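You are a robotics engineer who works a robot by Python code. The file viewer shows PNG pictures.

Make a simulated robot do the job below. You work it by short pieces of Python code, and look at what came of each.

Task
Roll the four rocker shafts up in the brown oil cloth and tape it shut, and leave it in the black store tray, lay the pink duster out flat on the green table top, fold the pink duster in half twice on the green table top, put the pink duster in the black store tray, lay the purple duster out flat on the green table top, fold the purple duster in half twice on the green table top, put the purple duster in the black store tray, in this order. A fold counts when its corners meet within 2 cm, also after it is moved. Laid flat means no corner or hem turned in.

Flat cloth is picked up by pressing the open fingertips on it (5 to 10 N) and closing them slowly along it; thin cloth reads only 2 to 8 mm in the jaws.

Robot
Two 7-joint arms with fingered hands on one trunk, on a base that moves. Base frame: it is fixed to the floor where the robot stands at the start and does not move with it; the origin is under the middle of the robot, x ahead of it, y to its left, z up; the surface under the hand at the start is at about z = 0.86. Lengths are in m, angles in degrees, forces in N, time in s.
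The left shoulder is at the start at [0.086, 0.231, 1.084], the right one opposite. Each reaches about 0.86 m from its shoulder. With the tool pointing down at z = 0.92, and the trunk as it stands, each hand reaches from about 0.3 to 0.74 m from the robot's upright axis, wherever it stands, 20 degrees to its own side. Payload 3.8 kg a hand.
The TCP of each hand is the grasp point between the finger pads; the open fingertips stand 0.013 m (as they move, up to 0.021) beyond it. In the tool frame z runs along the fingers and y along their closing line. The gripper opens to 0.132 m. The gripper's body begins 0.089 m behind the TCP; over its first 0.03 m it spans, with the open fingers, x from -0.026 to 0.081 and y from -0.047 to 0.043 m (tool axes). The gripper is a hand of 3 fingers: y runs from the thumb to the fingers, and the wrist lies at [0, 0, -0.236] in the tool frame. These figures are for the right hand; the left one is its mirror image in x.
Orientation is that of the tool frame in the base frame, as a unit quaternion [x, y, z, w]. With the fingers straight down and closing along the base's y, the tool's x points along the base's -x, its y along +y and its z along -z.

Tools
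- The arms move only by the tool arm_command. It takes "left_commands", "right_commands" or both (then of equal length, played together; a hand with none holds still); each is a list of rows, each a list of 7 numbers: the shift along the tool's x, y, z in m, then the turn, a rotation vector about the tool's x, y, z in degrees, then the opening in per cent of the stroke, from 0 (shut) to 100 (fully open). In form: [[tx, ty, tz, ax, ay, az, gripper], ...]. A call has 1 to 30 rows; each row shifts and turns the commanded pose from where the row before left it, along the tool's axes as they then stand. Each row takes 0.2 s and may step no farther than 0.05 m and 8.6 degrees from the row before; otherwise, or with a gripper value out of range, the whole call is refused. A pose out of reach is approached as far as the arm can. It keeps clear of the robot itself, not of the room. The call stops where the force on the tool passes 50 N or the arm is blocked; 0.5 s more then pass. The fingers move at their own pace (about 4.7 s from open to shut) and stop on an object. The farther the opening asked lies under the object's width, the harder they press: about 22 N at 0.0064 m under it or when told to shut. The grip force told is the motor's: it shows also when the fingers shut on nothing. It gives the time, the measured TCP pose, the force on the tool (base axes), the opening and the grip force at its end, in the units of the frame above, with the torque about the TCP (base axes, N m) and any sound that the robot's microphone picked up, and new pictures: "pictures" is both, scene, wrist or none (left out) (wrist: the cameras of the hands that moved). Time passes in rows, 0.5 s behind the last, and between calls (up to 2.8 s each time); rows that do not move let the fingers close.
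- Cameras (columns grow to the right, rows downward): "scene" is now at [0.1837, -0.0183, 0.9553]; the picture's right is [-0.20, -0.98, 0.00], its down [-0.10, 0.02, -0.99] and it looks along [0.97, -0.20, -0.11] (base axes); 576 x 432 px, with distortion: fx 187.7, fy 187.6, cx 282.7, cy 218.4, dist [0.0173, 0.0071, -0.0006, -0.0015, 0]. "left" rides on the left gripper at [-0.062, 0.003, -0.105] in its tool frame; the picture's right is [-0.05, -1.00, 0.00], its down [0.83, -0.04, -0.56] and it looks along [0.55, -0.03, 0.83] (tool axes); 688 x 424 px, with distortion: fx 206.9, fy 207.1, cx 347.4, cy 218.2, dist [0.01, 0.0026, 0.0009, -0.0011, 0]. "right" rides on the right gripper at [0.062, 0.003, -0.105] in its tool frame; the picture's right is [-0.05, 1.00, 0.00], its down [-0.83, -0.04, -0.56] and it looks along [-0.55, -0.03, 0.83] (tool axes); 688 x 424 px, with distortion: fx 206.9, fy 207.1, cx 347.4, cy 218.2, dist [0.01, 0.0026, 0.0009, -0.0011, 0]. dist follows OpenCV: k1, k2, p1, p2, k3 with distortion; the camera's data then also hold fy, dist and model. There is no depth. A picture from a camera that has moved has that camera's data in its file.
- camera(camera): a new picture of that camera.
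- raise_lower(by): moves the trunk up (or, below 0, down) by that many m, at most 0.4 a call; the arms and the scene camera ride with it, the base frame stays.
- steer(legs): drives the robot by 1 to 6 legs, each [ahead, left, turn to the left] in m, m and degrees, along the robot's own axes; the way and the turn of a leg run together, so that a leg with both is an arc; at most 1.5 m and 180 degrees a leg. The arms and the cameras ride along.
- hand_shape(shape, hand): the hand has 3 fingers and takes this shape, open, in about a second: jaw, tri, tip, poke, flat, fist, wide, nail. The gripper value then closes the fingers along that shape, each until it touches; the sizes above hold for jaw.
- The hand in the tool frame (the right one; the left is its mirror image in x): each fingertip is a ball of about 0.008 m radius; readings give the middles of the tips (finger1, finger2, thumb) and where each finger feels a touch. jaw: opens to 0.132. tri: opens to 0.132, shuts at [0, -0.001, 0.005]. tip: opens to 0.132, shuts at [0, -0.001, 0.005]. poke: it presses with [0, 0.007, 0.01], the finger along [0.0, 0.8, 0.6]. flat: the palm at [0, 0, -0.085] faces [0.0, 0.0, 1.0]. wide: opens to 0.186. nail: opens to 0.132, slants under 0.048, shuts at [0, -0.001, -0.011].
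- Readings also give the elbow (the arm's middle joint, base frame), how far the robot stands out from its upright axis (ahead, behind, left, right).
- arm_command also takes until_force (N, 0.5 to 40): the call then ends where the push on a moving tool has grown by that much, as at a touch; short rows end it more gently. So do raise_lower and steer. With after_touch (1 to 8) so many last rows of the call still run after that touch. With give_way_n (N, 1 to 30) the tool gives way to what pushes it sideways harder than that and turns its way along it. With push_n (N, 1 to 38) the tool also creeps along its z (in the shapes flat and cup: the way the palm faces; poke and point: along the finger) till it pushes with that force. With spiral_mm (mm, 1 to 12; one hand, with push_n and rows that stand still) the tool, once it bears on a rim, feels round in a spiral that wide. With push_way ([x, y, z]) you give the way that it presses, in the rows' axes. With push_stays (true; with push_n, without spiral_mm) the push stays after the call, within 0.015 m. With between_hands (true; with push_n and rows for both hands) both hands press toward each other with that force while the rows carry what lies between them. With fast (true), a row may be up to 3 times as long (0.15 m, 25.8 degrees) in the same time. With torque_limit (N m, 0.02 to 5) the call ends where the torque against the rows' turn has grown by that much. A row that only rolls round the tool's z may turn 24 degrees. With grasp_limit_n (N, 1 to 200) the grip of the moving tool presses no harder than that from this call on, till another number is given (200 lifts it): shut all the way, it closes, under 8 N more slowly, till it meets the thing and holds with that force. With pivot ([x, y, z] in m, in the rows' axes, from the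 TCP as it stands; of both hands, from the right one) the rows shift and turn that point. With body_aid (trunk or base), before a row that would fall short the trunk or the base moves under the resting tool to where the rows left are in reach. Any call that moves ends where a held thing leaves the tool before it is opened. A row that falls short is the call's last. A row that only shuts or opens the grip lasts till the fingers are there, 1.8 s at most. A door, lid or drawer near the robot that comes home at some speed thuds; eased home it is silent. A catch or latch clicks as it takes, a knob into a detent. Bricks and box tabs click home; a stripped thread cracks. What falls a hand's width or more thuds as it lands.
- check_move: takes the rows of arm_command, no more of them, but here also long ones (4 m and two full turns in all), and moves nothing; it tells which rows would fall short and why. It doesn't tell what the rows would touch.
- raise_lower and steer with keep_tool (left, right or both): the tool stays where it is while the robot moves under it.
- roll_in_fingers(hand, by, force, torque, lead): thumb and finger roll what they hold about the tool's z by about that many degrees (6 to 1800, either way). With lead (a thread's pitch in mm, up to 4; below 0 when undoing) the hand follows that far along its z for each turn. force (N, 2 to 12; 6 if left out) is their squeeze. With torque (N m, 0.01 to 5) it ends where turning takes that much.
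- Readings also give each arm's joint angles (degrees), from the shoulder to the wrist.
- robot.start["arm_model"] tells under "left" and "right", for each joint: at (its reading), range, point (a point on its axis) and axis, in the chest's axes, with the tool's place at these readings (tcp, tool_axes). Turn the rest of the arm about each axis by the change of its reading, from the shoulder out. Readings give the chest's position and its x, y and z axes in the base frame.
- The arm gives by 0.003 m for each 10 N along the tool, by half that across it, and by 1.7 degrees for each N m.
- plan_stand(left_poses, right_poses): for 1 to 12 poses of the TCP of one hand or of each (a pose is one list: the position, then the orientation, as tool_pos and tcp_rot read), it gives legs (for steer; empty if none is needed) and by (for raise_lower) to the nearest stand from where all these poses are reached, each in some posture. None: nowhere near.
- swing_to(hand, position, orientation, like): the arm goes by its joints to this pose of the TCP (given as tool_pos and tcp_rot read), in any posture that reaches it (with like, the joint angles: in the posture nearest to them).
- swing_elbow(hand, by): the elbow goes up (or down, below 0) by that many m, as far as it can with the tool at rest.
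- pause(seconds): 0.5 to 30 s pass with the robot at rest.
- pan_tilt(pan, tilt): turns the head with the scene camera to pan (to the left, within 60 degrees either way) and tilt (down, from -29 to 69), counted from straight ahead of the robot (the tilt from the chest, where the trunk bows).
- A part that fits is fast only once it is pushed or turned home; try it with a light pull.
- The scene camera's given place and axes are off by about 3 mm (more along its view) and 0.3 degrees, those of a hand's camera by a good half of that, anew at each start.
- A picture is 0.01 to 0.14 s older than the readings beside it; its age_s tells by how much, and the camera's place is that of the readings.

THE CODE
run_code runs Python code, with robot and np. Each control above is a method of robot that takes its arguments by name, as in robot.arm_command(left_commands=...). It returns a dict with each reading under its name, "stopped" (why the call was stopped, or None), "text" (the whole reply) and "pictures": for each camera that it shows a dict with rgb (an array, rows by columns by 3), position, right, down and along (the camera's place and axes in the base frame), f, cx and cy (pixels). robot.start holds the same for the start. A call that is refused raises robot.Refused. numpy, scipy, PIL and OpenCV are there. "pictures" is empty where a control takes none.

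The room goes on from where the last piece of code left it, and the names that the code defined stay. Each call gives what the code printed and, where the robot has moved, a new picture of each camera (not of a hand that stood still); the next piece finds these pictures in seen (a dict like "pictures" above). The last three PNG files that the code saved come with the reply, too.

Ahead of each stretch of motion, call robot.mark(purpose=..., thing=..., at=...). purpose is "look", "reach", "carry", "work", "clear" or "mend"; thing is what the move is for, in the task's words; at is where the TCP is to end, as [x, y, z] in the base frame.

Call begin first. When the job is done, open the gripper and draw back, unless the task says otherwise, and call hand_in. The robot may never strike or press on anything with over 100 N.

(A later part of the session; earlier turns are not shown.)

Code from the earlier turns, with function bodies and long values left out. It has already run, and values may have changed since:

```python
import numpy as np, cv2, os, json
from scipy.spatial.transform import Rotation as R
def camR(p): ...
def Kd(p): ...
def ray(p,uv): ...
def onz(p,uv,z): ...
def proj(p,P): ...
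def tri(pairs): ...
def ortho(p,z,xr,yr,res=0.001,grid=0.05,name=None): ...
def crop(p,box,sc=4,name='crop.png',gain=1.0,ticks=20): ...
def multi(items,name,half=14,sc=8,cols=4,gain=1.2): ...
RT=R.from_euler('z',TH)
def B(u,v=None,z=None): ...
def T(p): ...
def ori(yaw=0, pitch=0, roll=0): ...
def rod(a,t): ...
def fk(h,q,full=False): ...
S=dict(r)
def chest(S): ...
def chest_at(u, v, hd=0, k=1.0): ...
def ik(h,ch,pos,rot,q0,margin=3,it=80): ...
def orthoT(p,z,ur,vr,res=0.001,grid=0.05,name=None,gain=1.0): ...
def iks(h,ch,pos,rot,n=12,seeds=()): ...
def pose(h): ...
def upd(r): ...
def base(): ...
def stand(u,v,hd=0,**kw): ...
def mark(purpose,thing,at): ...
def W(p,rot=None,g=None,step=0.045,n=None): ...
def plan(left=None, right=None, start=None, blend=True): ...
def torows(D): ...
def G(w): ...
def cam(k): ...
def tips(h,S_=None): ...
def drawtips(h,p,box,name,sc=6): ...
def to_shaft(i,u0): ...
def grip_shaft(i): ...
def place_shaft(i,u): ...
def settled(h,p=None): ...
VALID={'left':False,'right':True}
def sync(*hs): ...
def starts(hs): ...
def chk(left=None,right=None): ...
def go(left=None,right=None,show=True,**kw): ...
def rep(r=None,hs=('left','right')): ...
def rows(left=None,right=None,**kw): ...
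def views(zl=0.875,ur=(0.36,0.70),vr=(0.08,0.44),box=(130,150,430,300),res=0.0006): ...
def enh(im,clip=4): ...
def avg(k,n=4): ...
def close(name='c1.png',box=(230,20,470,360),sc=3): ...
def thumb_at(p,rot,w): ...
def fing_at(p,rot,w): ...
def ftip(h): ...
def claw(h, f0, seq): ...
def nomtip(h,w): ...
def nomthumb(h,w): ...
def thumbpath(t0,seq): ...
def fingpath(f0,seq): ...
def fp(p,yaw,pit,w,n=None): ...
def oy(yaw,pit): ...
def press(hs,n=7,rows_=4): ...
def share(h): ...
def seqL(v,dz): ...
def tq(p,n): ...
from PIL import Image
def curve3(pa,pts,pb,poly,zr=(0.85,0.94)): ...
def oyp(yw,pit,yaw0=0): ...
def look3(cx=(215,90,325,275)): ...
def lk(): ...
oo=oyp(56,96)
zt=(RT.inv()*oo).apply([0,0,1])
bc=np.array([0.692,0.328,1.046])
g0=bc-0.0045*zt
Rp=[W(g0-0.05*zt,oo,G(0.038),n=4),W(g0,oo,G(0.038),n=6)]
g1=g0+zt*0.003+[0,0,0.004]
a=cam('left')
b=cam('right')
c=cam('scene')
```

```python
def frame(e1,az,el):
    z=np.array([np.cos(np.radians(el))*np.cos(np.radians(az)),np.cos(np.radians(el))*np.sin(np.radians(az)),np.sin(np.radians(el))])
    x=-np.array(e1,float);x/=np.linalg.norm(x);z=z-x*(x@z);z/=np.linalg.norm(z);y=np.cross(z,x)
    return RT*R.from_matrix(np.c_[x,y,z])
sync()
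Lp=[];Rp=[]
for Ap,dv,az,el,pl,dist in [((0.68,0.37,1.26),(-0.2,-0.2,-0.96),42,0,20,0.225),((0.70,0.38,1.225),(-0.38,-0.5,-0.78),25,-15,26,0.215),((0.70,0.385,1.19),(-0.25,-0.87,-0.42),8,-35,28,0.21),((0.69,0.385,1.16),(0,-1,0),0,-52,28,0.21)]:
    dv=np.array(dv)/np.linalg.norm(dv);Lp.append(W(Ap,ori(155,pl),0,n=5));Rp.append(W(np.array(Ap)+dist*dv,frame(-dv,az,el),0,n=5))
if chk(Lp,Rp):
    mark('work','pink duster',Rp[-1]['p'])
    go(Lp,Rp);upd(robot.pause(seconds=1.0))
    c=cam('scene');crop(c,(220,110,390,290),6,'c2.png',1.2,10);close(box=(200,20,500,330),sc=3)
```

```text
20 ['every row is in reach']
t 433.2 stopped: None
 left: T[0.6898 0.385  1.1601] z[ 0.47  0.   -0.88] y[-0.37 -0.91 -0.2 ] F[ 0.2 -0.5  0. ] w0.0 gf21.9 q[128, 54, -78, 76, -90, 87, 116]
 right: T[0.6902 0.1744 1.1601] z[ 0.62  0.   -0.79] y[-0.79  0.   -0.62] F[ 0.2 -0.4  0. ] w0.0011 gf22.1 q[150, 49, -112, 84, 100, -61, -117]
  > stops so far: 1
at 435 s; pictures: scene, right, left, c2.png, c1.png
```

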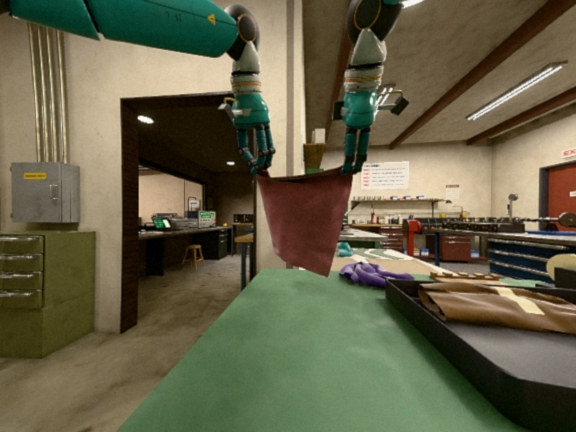

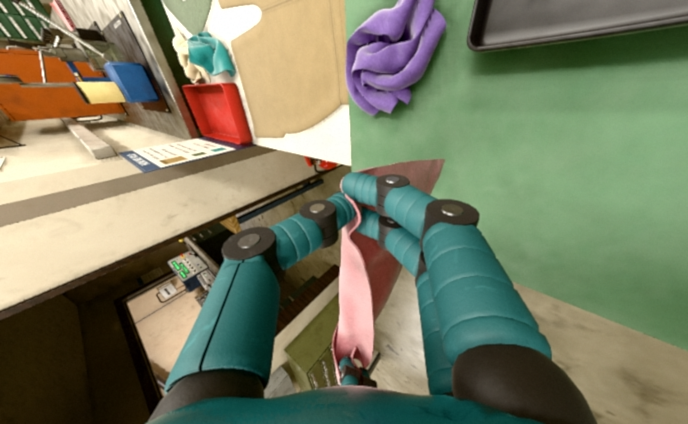

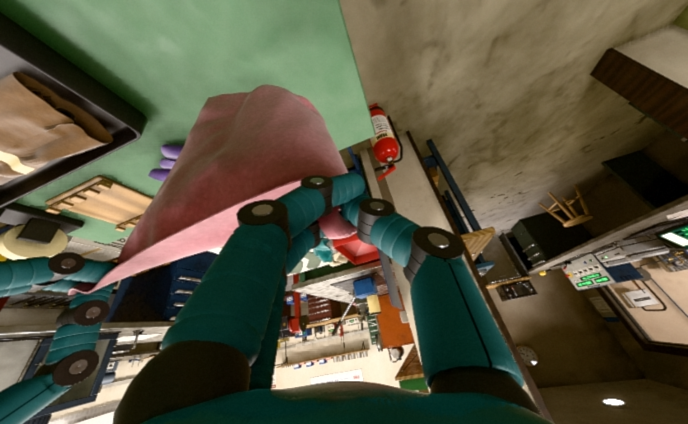

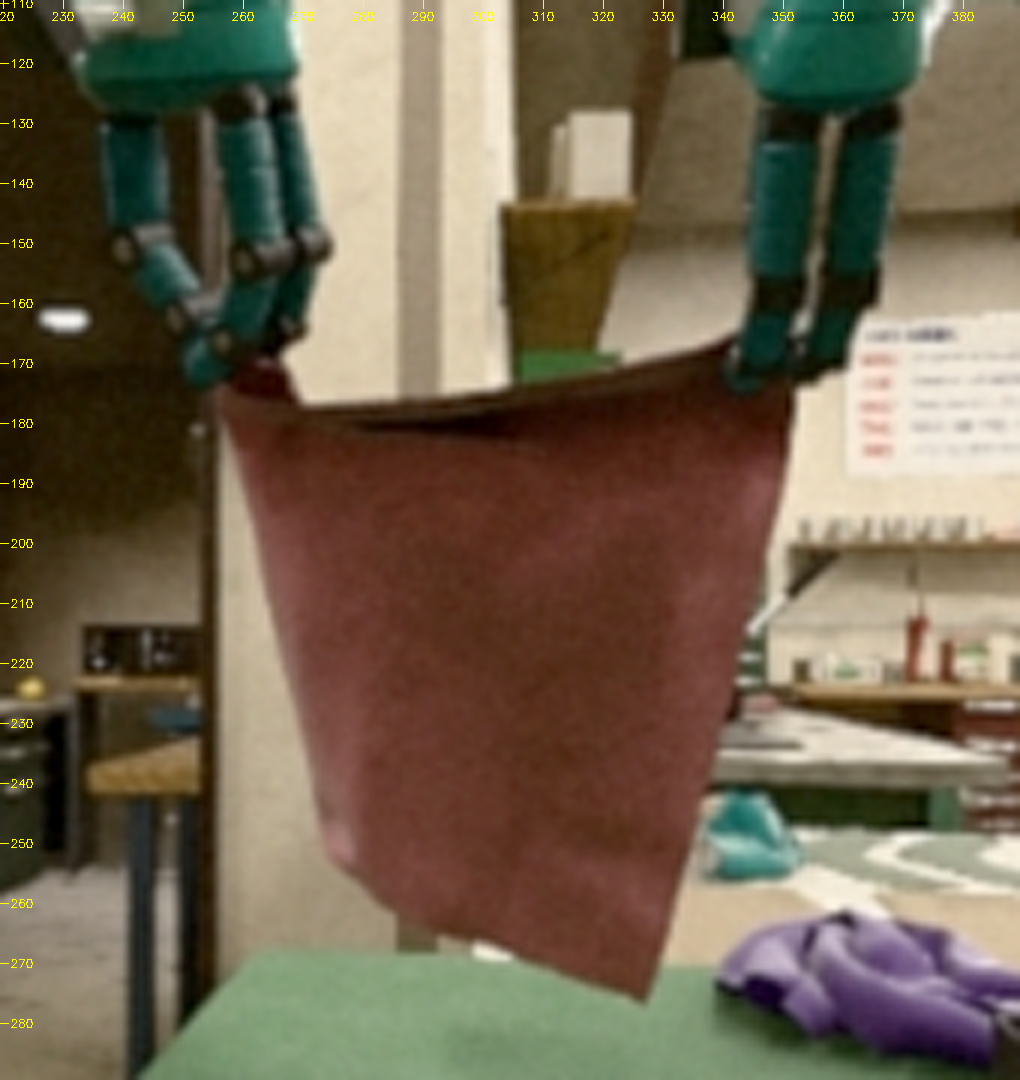

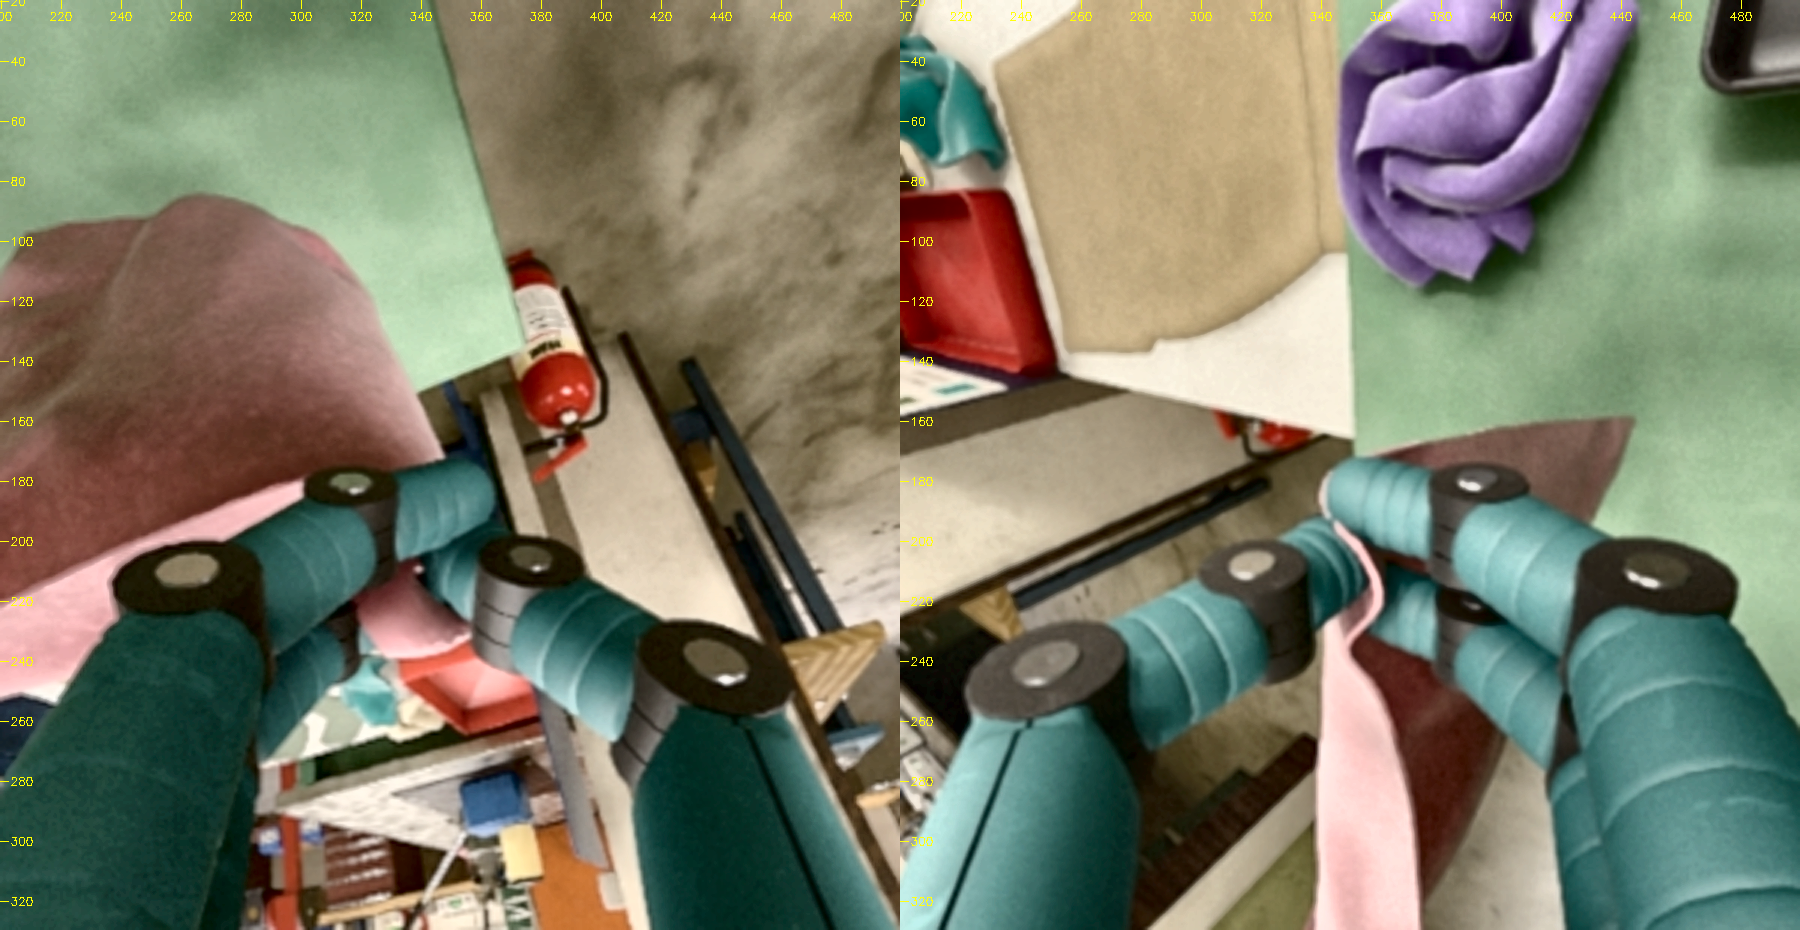

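```python
oR=pose('right')[1]
go([W([0.69,0.39,1.16],ori(190,26),0,n=7),W(None,None,0,n=3)],[W([0.69,0.166,1.16],ori(90,38),0,n=7),W(None,None,0,n=3)])
upd(robot.pause(seconds=1.0));print(S['left_mean force'],S['right_mean force'])
c=cam('scene');crop(c,(220,110,390,290),6,'c2.png',1.2,10);close(box=(130,20,470,424),sc=2)
```

```text
t 437.0 stopped: None
 left: T[0.6895 0.3888 1.16  ] z[ 0.44 -0.   -0.9 ] y[ 0.15 -0.98  0.08] F[-0.4 -3.3 -0.2] w0.0 gf22.1 q[128, 54, -77, 74, -89, 89, 149]
 right: T[0.6906 0.1671 1.1599] z[ 0.62  0.   -0.78] y[-0.78 -0.   -0.62] F[ 0.3  2.2 -0.3] w0.0004 gf21.9 q[150, 50, -112, 85, 99, -61, -117]
  > stops so far: 1
[-0.98, -3.27, -0.3] [0.73, 2.25, -0.3]
at 439 s; pictures: scene, right, left, c2.png, c1.png
```

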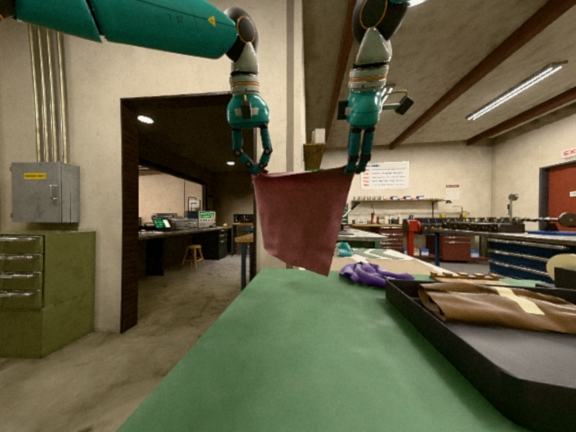

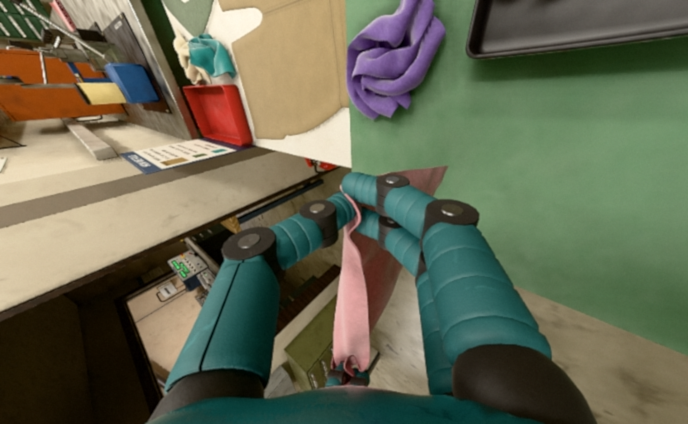

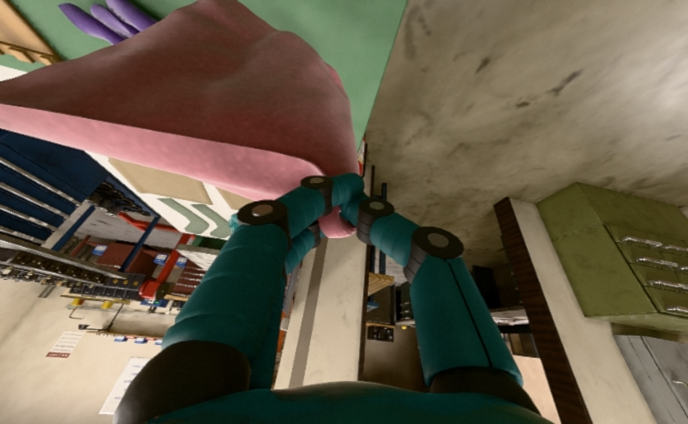

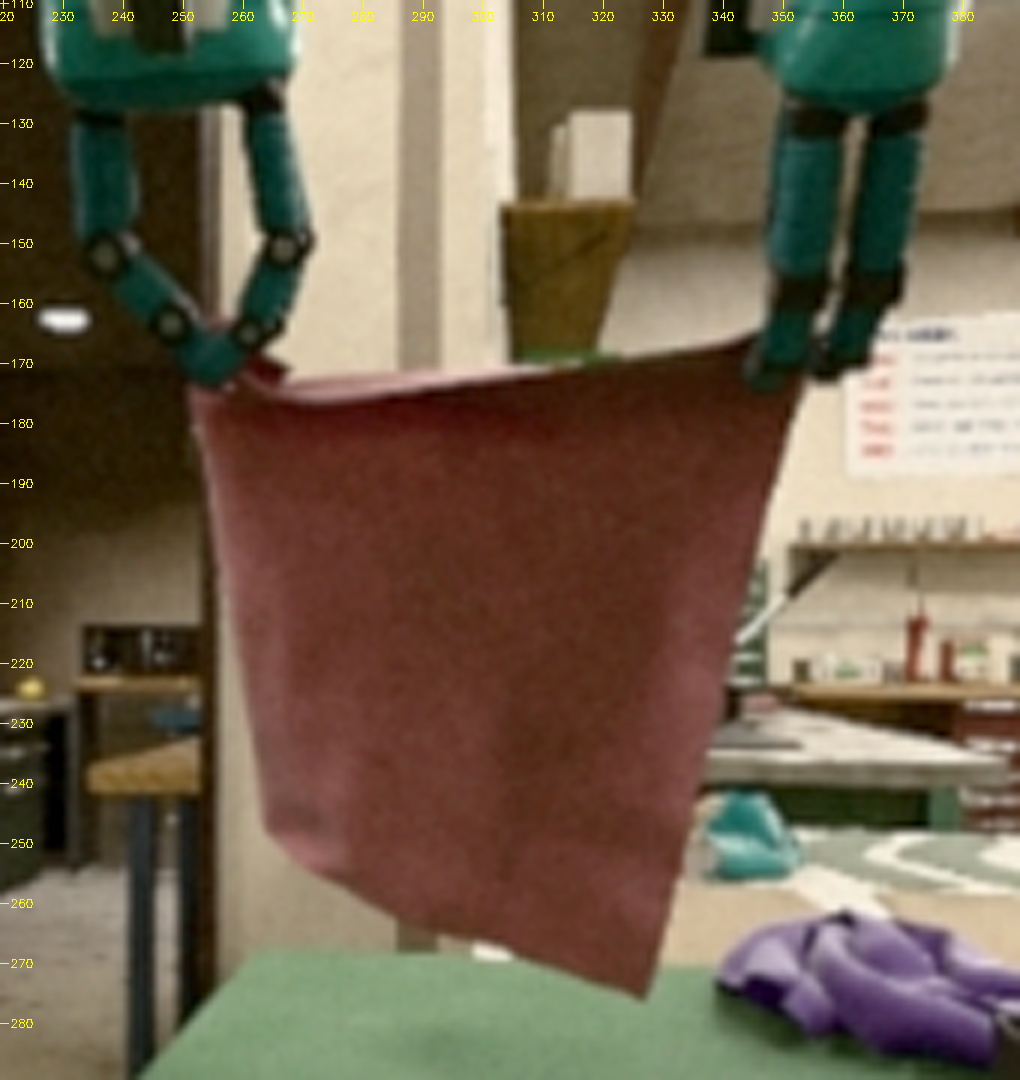

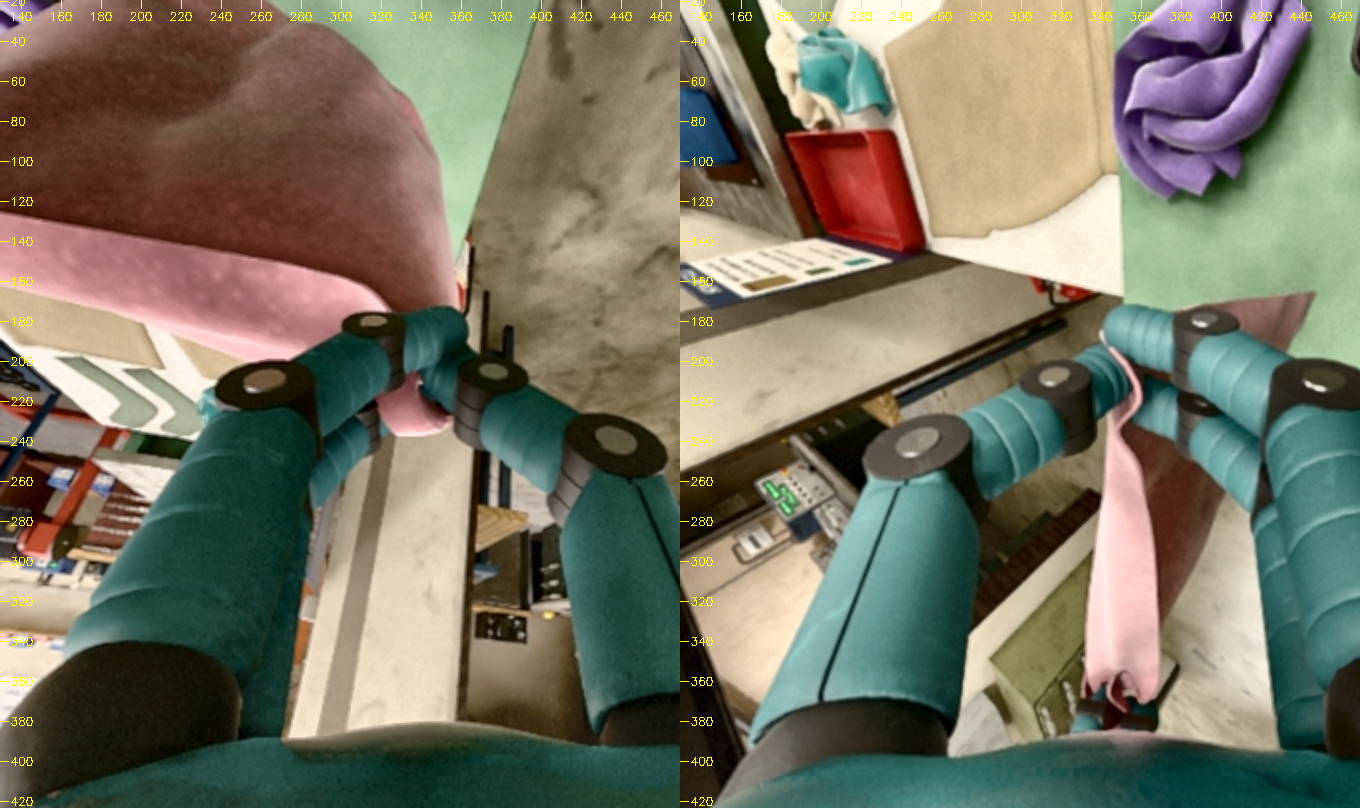

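```python
Lp=[W([0.745,0.405,1.09],ori(185,28),0,n=8),W(None,None,0,n=3)];Rp=[W([0.745,0.190,1.13],ori(90,38),0,n=8),W(None,None,0,n=3)]
if chk(Lp,Rp):
    mark('carry','pink duster',[0.745,0.19,1.13])
    go(Lp,Rp);upd(robot.pause(seconds=1.0))
    c=cam('scene');crop(c,(220,150,390,300),6,'c2.png',1.3,10)
```

```text
11 ['every row is in reach']
t 441.0 stopped: None
 left: T[0.7451 0.4047 1.0903] z[ 0.47  0.   -0.88] y[ 0.08 -1.    0.04] F[-0.5 -1.3  0. ] w0.0 gf21.9 q[121, 51, -79, 68, -95, 79, 140]
 right: T[0.7457 0.1898 1.1289] z[ 0.62  0.01 -0.78] y[-0.78  0.   -0.62] F[ 0.1  0.5 -0.3] w0.0004 gf22.3 q[143, 41, -112, 70, 100, -59, -122]
  > stops so far: 1
at 443 s; pictures: scene, right, left, c2.png
```

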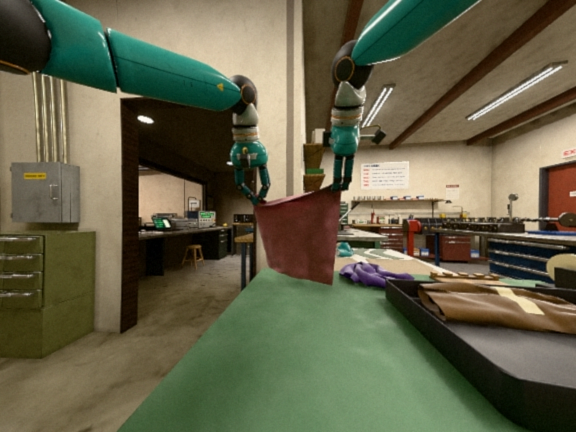

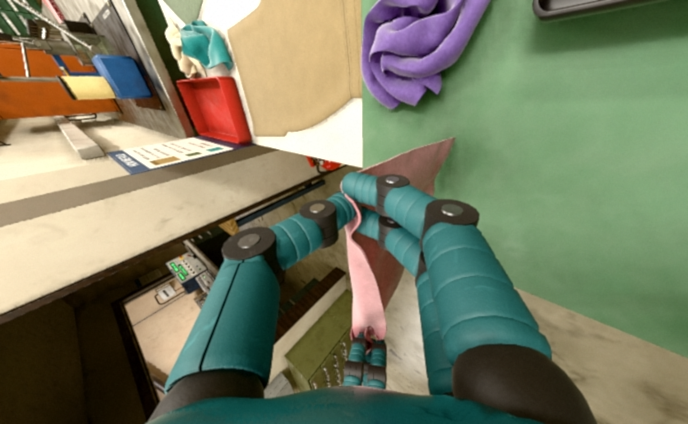

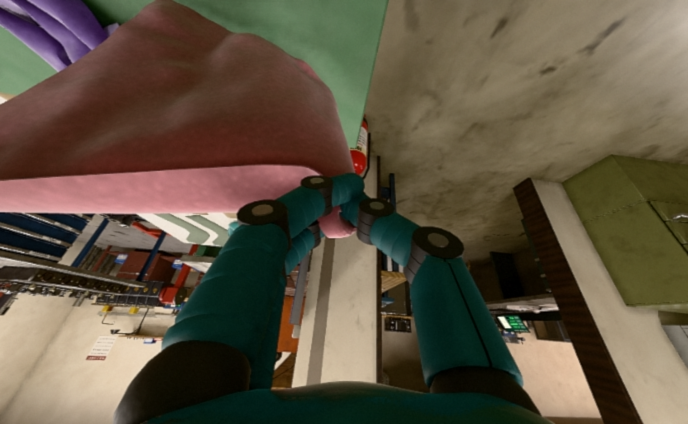

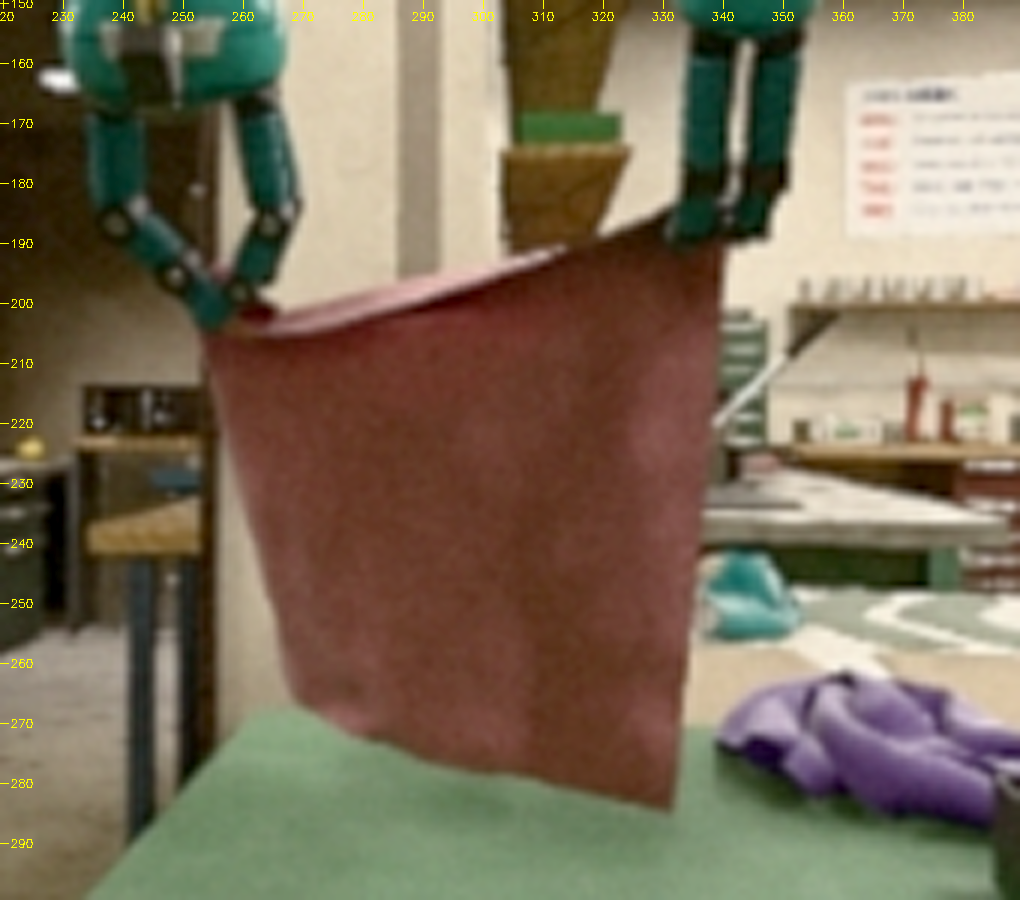

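```python
Ls=[(0.74,0.405,1.045),(0.70,0.395,0.995),(0.635,0.383,0.945),(0.565,0.375,0.91),(0.50,0.372,0.892)]
Rs=[(0.735,0.19,1.085),(0.685,0.18,1.025),(0.61,0.168,0.96),(0.535,0.16,0.917),(0.465,0.157,0.897)]
Lp=[W(p,ori(185-3*i,28-2*i),0,n=3) for i,p in enumerate(Ls)];Rp=[W(p,ori(90,38),0,n=3) for p in Rs]
if chk(Lp,Rp):
    mark('carry','pink duster',Rs[-1])
    go(Lp,Rp)
    upd(robot.pan_tilt(pan=0,tilt=22))
    A=views(zl=0.86,ur=(0.40,0.80),vr=(0.08,0.46),box=(170,150,420,300),res=0.0006)
```

```text
15 ['every row is in reach']
t 446.3 stopped: None
 left: T[0.5009 0.3715 0.8914] z[ 0.34  0.   -0.94] y[-0.11 -0.99 -0.04] F[-0.3 -1.5  0. ] w0.0 gf21.9 q[91, 59, -69, 128, -114, 89, 172]
 right: T[0.4662 0.1558 0.8968] z[ 0.62  0.01 -0.79] y[-0.79  0.   -0.62] F[0.4 0.1 0. ] w0.0 gf21.6 q[136, 44, -123, 142, 46, -70, -41]
  > stops so far: 1
at 448 s; pictures: scene, right, left, o.png, c3.png
```

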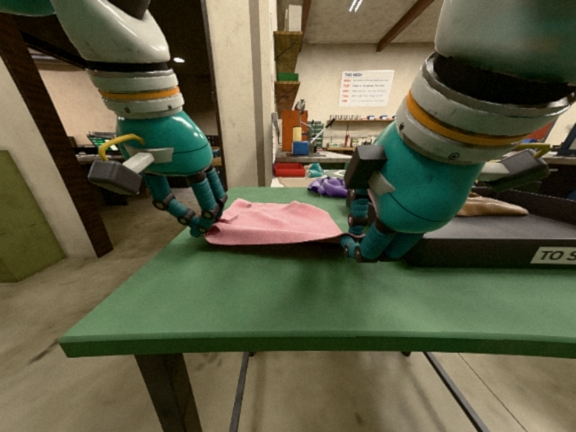

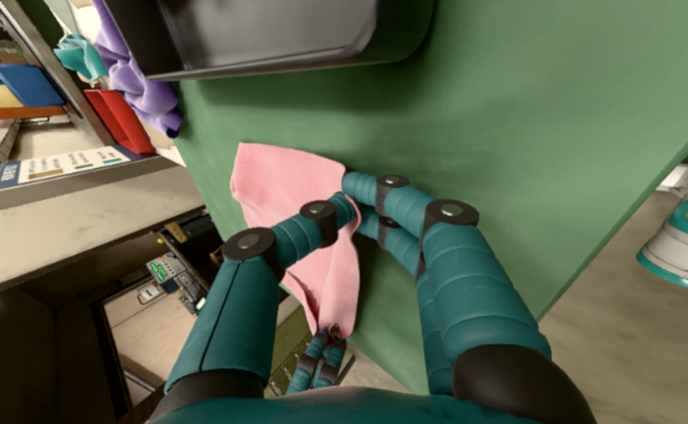

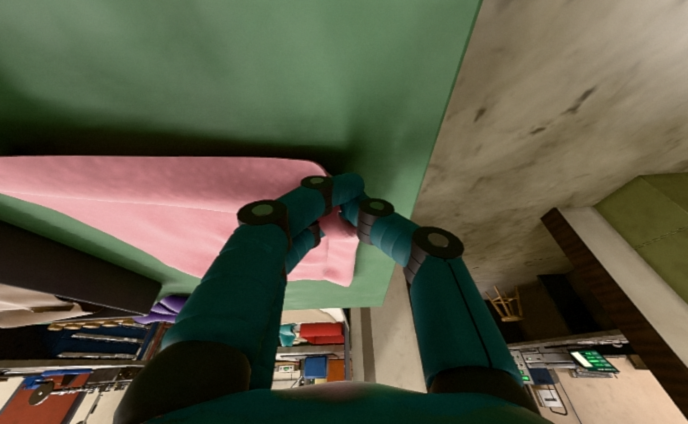

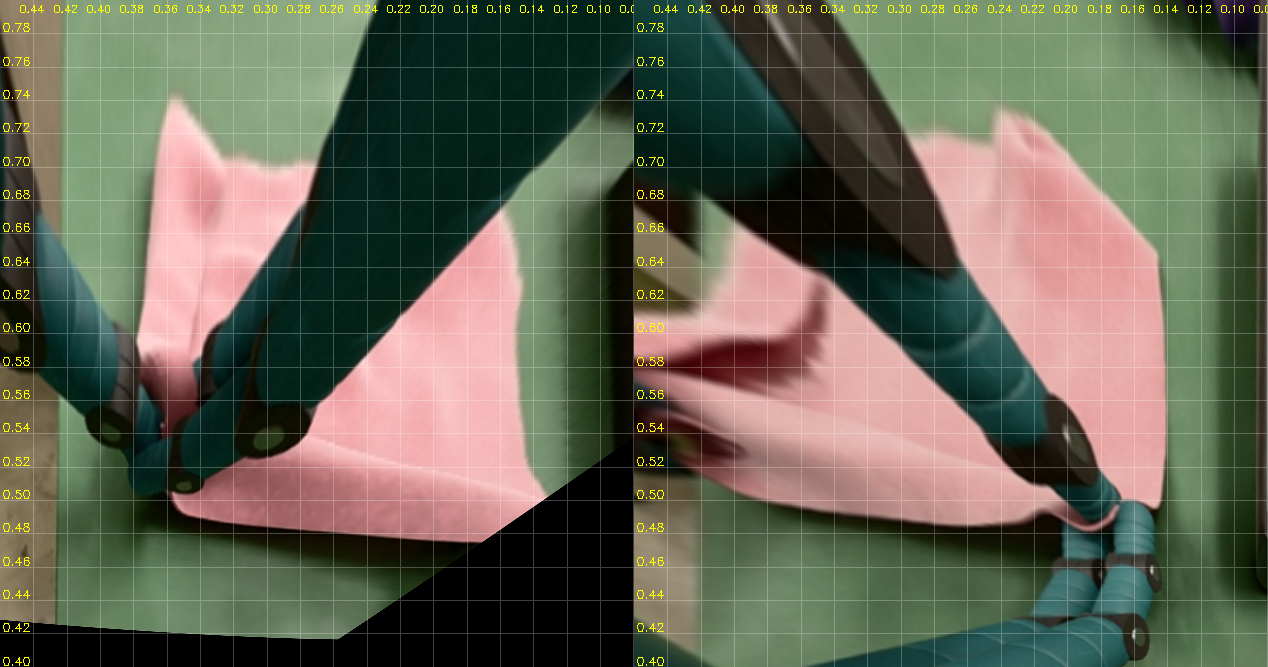

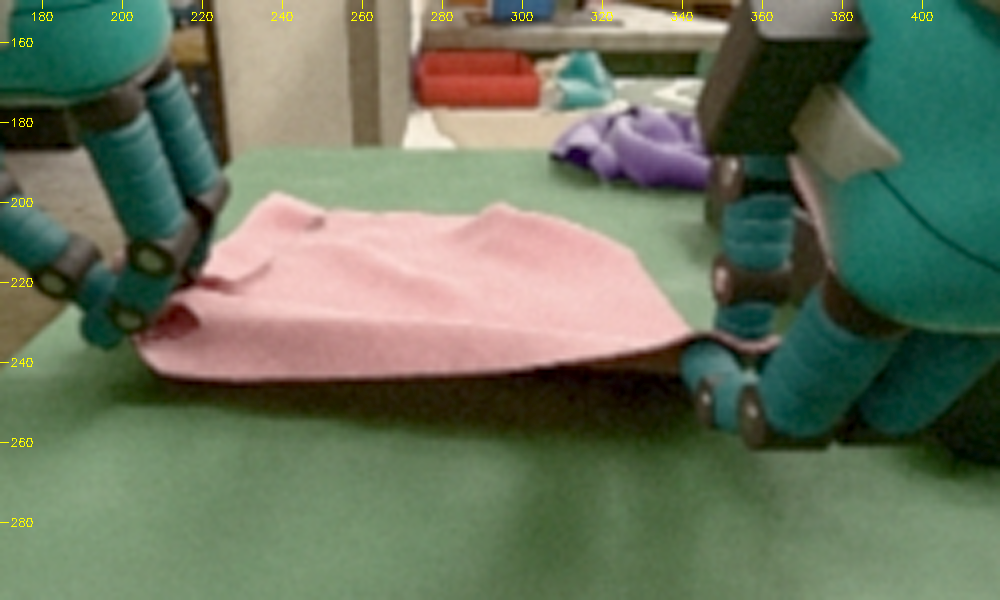

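```python
up_L=[(0.58,0.385,0.99),(0.68,0.40,1.08),(0.785,0.412,1.095)];up_R=[(0.56,0.172,1.02),(0.675,0.187,1.118),(0.785,0.199,1.135)]
Lp=[W(p,ori(178,26+4*i),0,n=4) for i,p in enumerate(up_L)]+[W(None,None,0,n=5)];Rp=[W(p,ori(90,38),0,n=4) for p in up_R]+[W(None,None,0,n=5)]
if chk(Lp,Rp):
    mark('mend','pink duster',up_R[-1])
    go(Lp,Rp)
    c=cam('scene');crop(c,(220,60,390,220),6,'c2.png',1.3,10)
```

```text
17 ['every row is in reach']
t 451.2 stopped: None
 left: T[0.7848 0.4119 1.0953] z[ 0.56  0.   -0.83] y[-0.03 -1.   -0.02] F[-0.1 -1.1  0. ] w0.0 gf22.5 q[112, 47, -62, 63, -111, 81, 128]
 right: T[0.7855 0.1995 1.1346] z[ 0.61 -0.   -0.79] y[-0.79  0.   -0.61] F[0. 0. 0.] w0.0 gf22.3 q[137, 34, -105, 52, 101, -63, -133]
  > stops so far: 1
at 452 s; pictures: scene, right, left, c2.png
```

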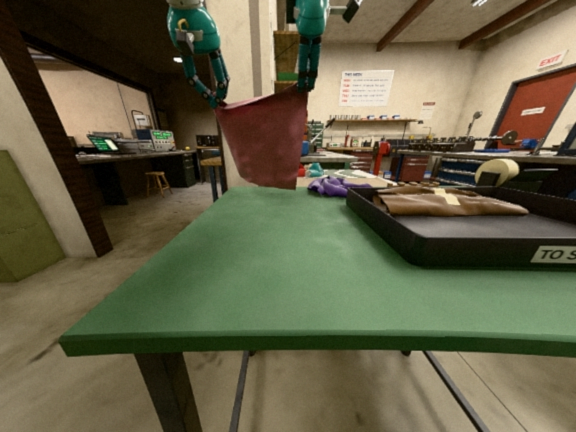

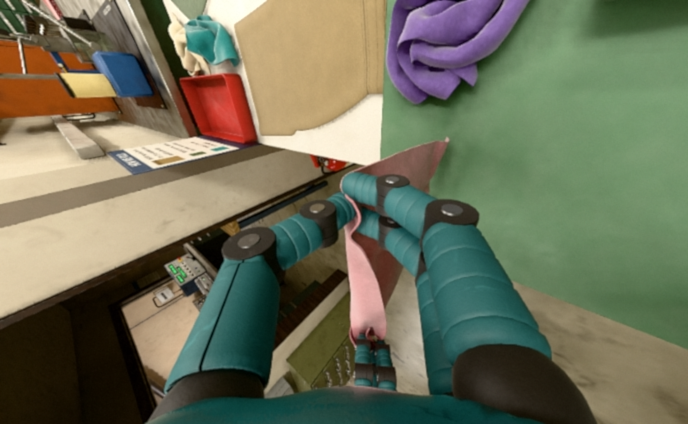

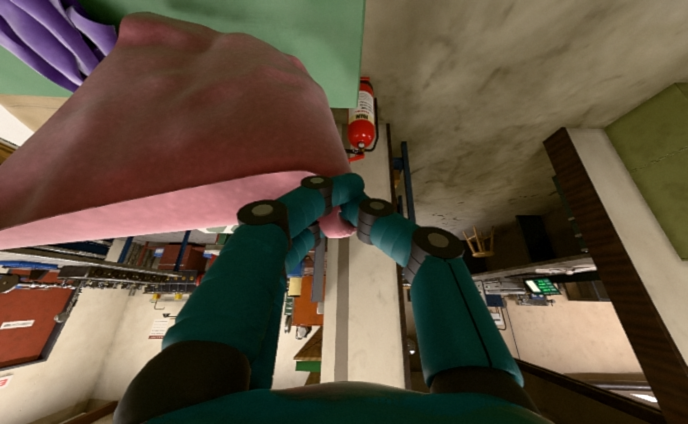

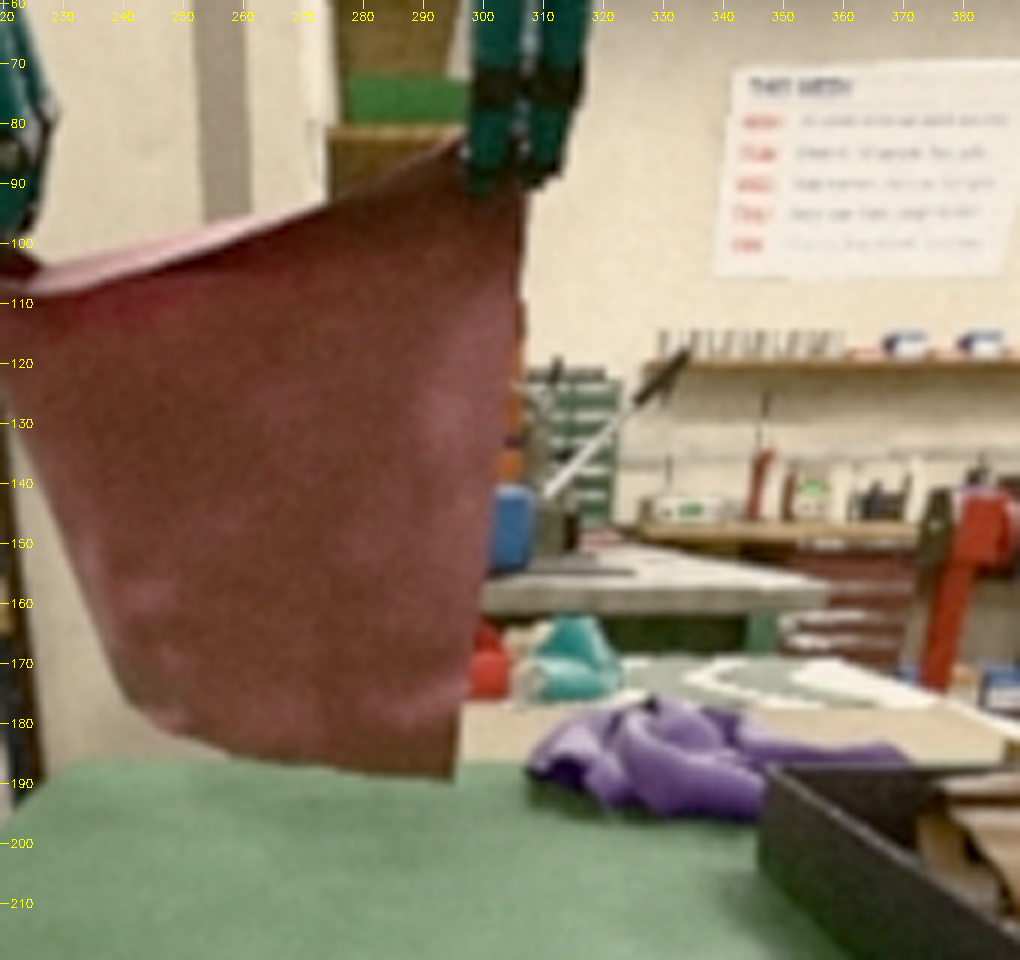

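```python
Rs=[(0.775,0.198,1.103),(0.72,0.192,1.089),(0.66,0.184,1.06),(0.60,0.175,1.015),(0.54,0.167,0.96),(0.495,0.161,0.915),(0.462,0.158,0.894)]
off=[(0,-0.04),(0.008,-0.038),(0.017,-0.034),(0.025,-0.028),(0.032,-0.018),(0.036,-0.009),(0.037,-0.006)]
Ls=[(p[0]+o_[0],p[1]+0.2125,p[2]+o_[1]) for p,o_ in zip(Rs,off)]
Lp=[W(p,ori(178-2*i,33-2.5*i),0,n=2) for i,p in enumerate(Ls)];Rp=[W(p,ori(90,38),0,n=2) for p in Rs]
if chk(Lp,Rp):
    mark('carry','pink duster',Rs[-1])
    go(Lp,Rp)
    A=views(zl=0.86,ur=(0.40,0.80),vr=(0.08,0.46),box=(170,150,420,300),res=0.0006)
```

```text
14 ['every row is in reach']
t 458.6 stopped: None
 left: T[0.4995 0.3702 0.8874] z[ 0.31  0.   -0.95] y[-0.23 -0.97 -0.08] F[-0.2 -0.  -0.4] w0.0 gf21.9 q[91, 58, -68, 126, -112, 89, 164]
 right: T[0.4626 0.1574 0.8929] z[ 0.61  0.   -0.79] y[-0.79 -0.   -0.61] F[ 0.1 -0.6  0.1] w0.0 gf22.1 q[134, 44, -121, 142, 46, -71, -42]
  > stops so far: 1
at 459 s; pictures: scene, right, left, o.png, c3.png
```

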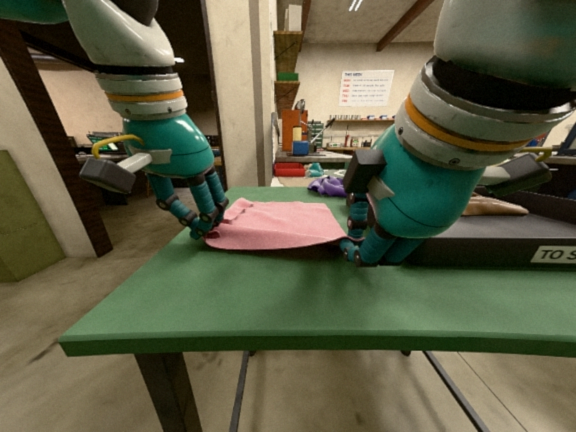

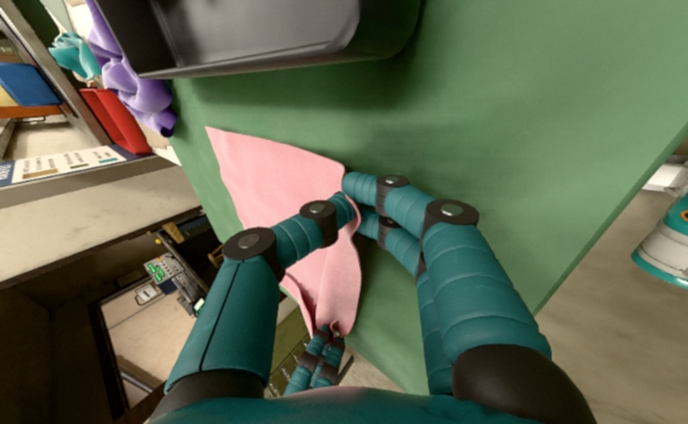

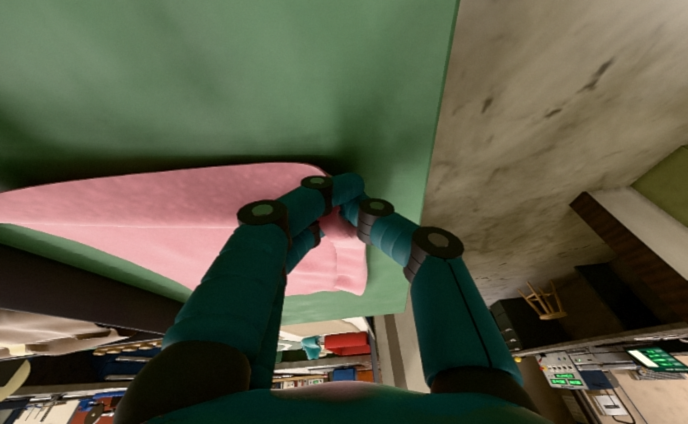

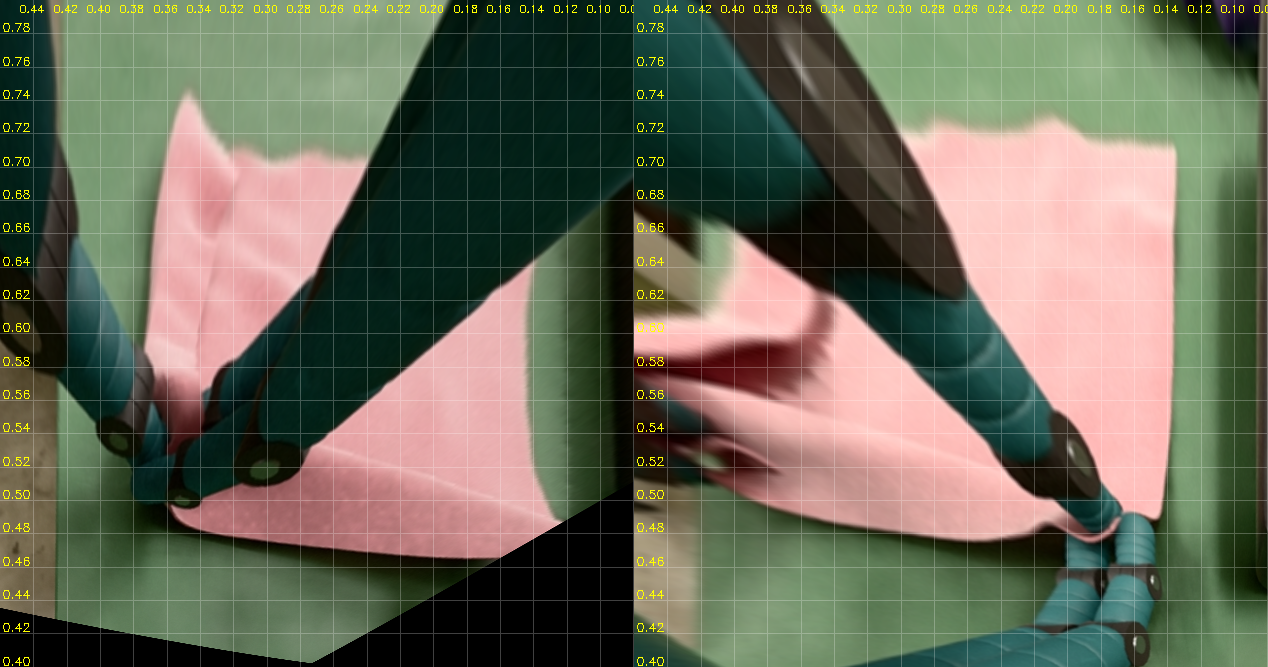

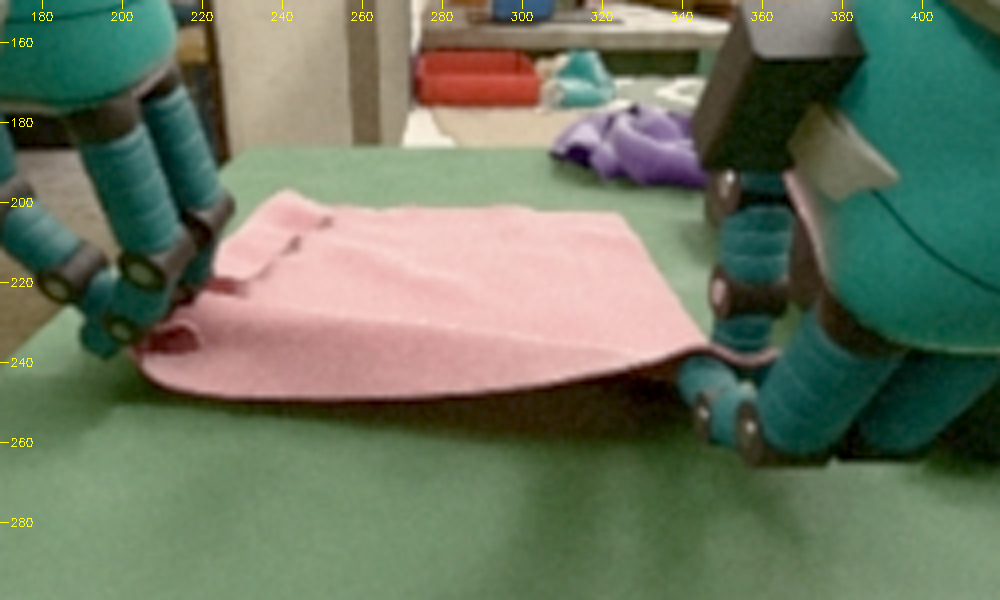

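```python
oL=pose('left')[1]
mark('work','pink duster',[0.495,0.42,0.89])
go([W([0.498,0.373,0.880],oL,0,n=1),W([0.498,0.384,0.880],oL,G(0.022),n=4),W([0.49,0.42,0.882],oL,G(0.022),n=5),W([0.50,0.425,0.93],oL,G(0.022),n=2),W([0.58,0.40,0.965],ori(100,5),G(0.022))],None)
A=views(zl=0.86,ur=(0.40,0.80),vr=(0.08,0.46),box=(170,150,420,300),res=0.0006)
```

```text
t 463.4 stopped: None
 left: T[0.58   0.4001 0.9651] z[ 0.09 -0.   -1.  ] y[-0.98 -0.17 -0.09] F[-0.  -0.3 -0.1] w0.0222 gf0.1 q[102, 58, -65, 97, -90, 94, 72]
  > stops so far: 1
at 463 s; pictures: scene, left, o.png, c3.png
```

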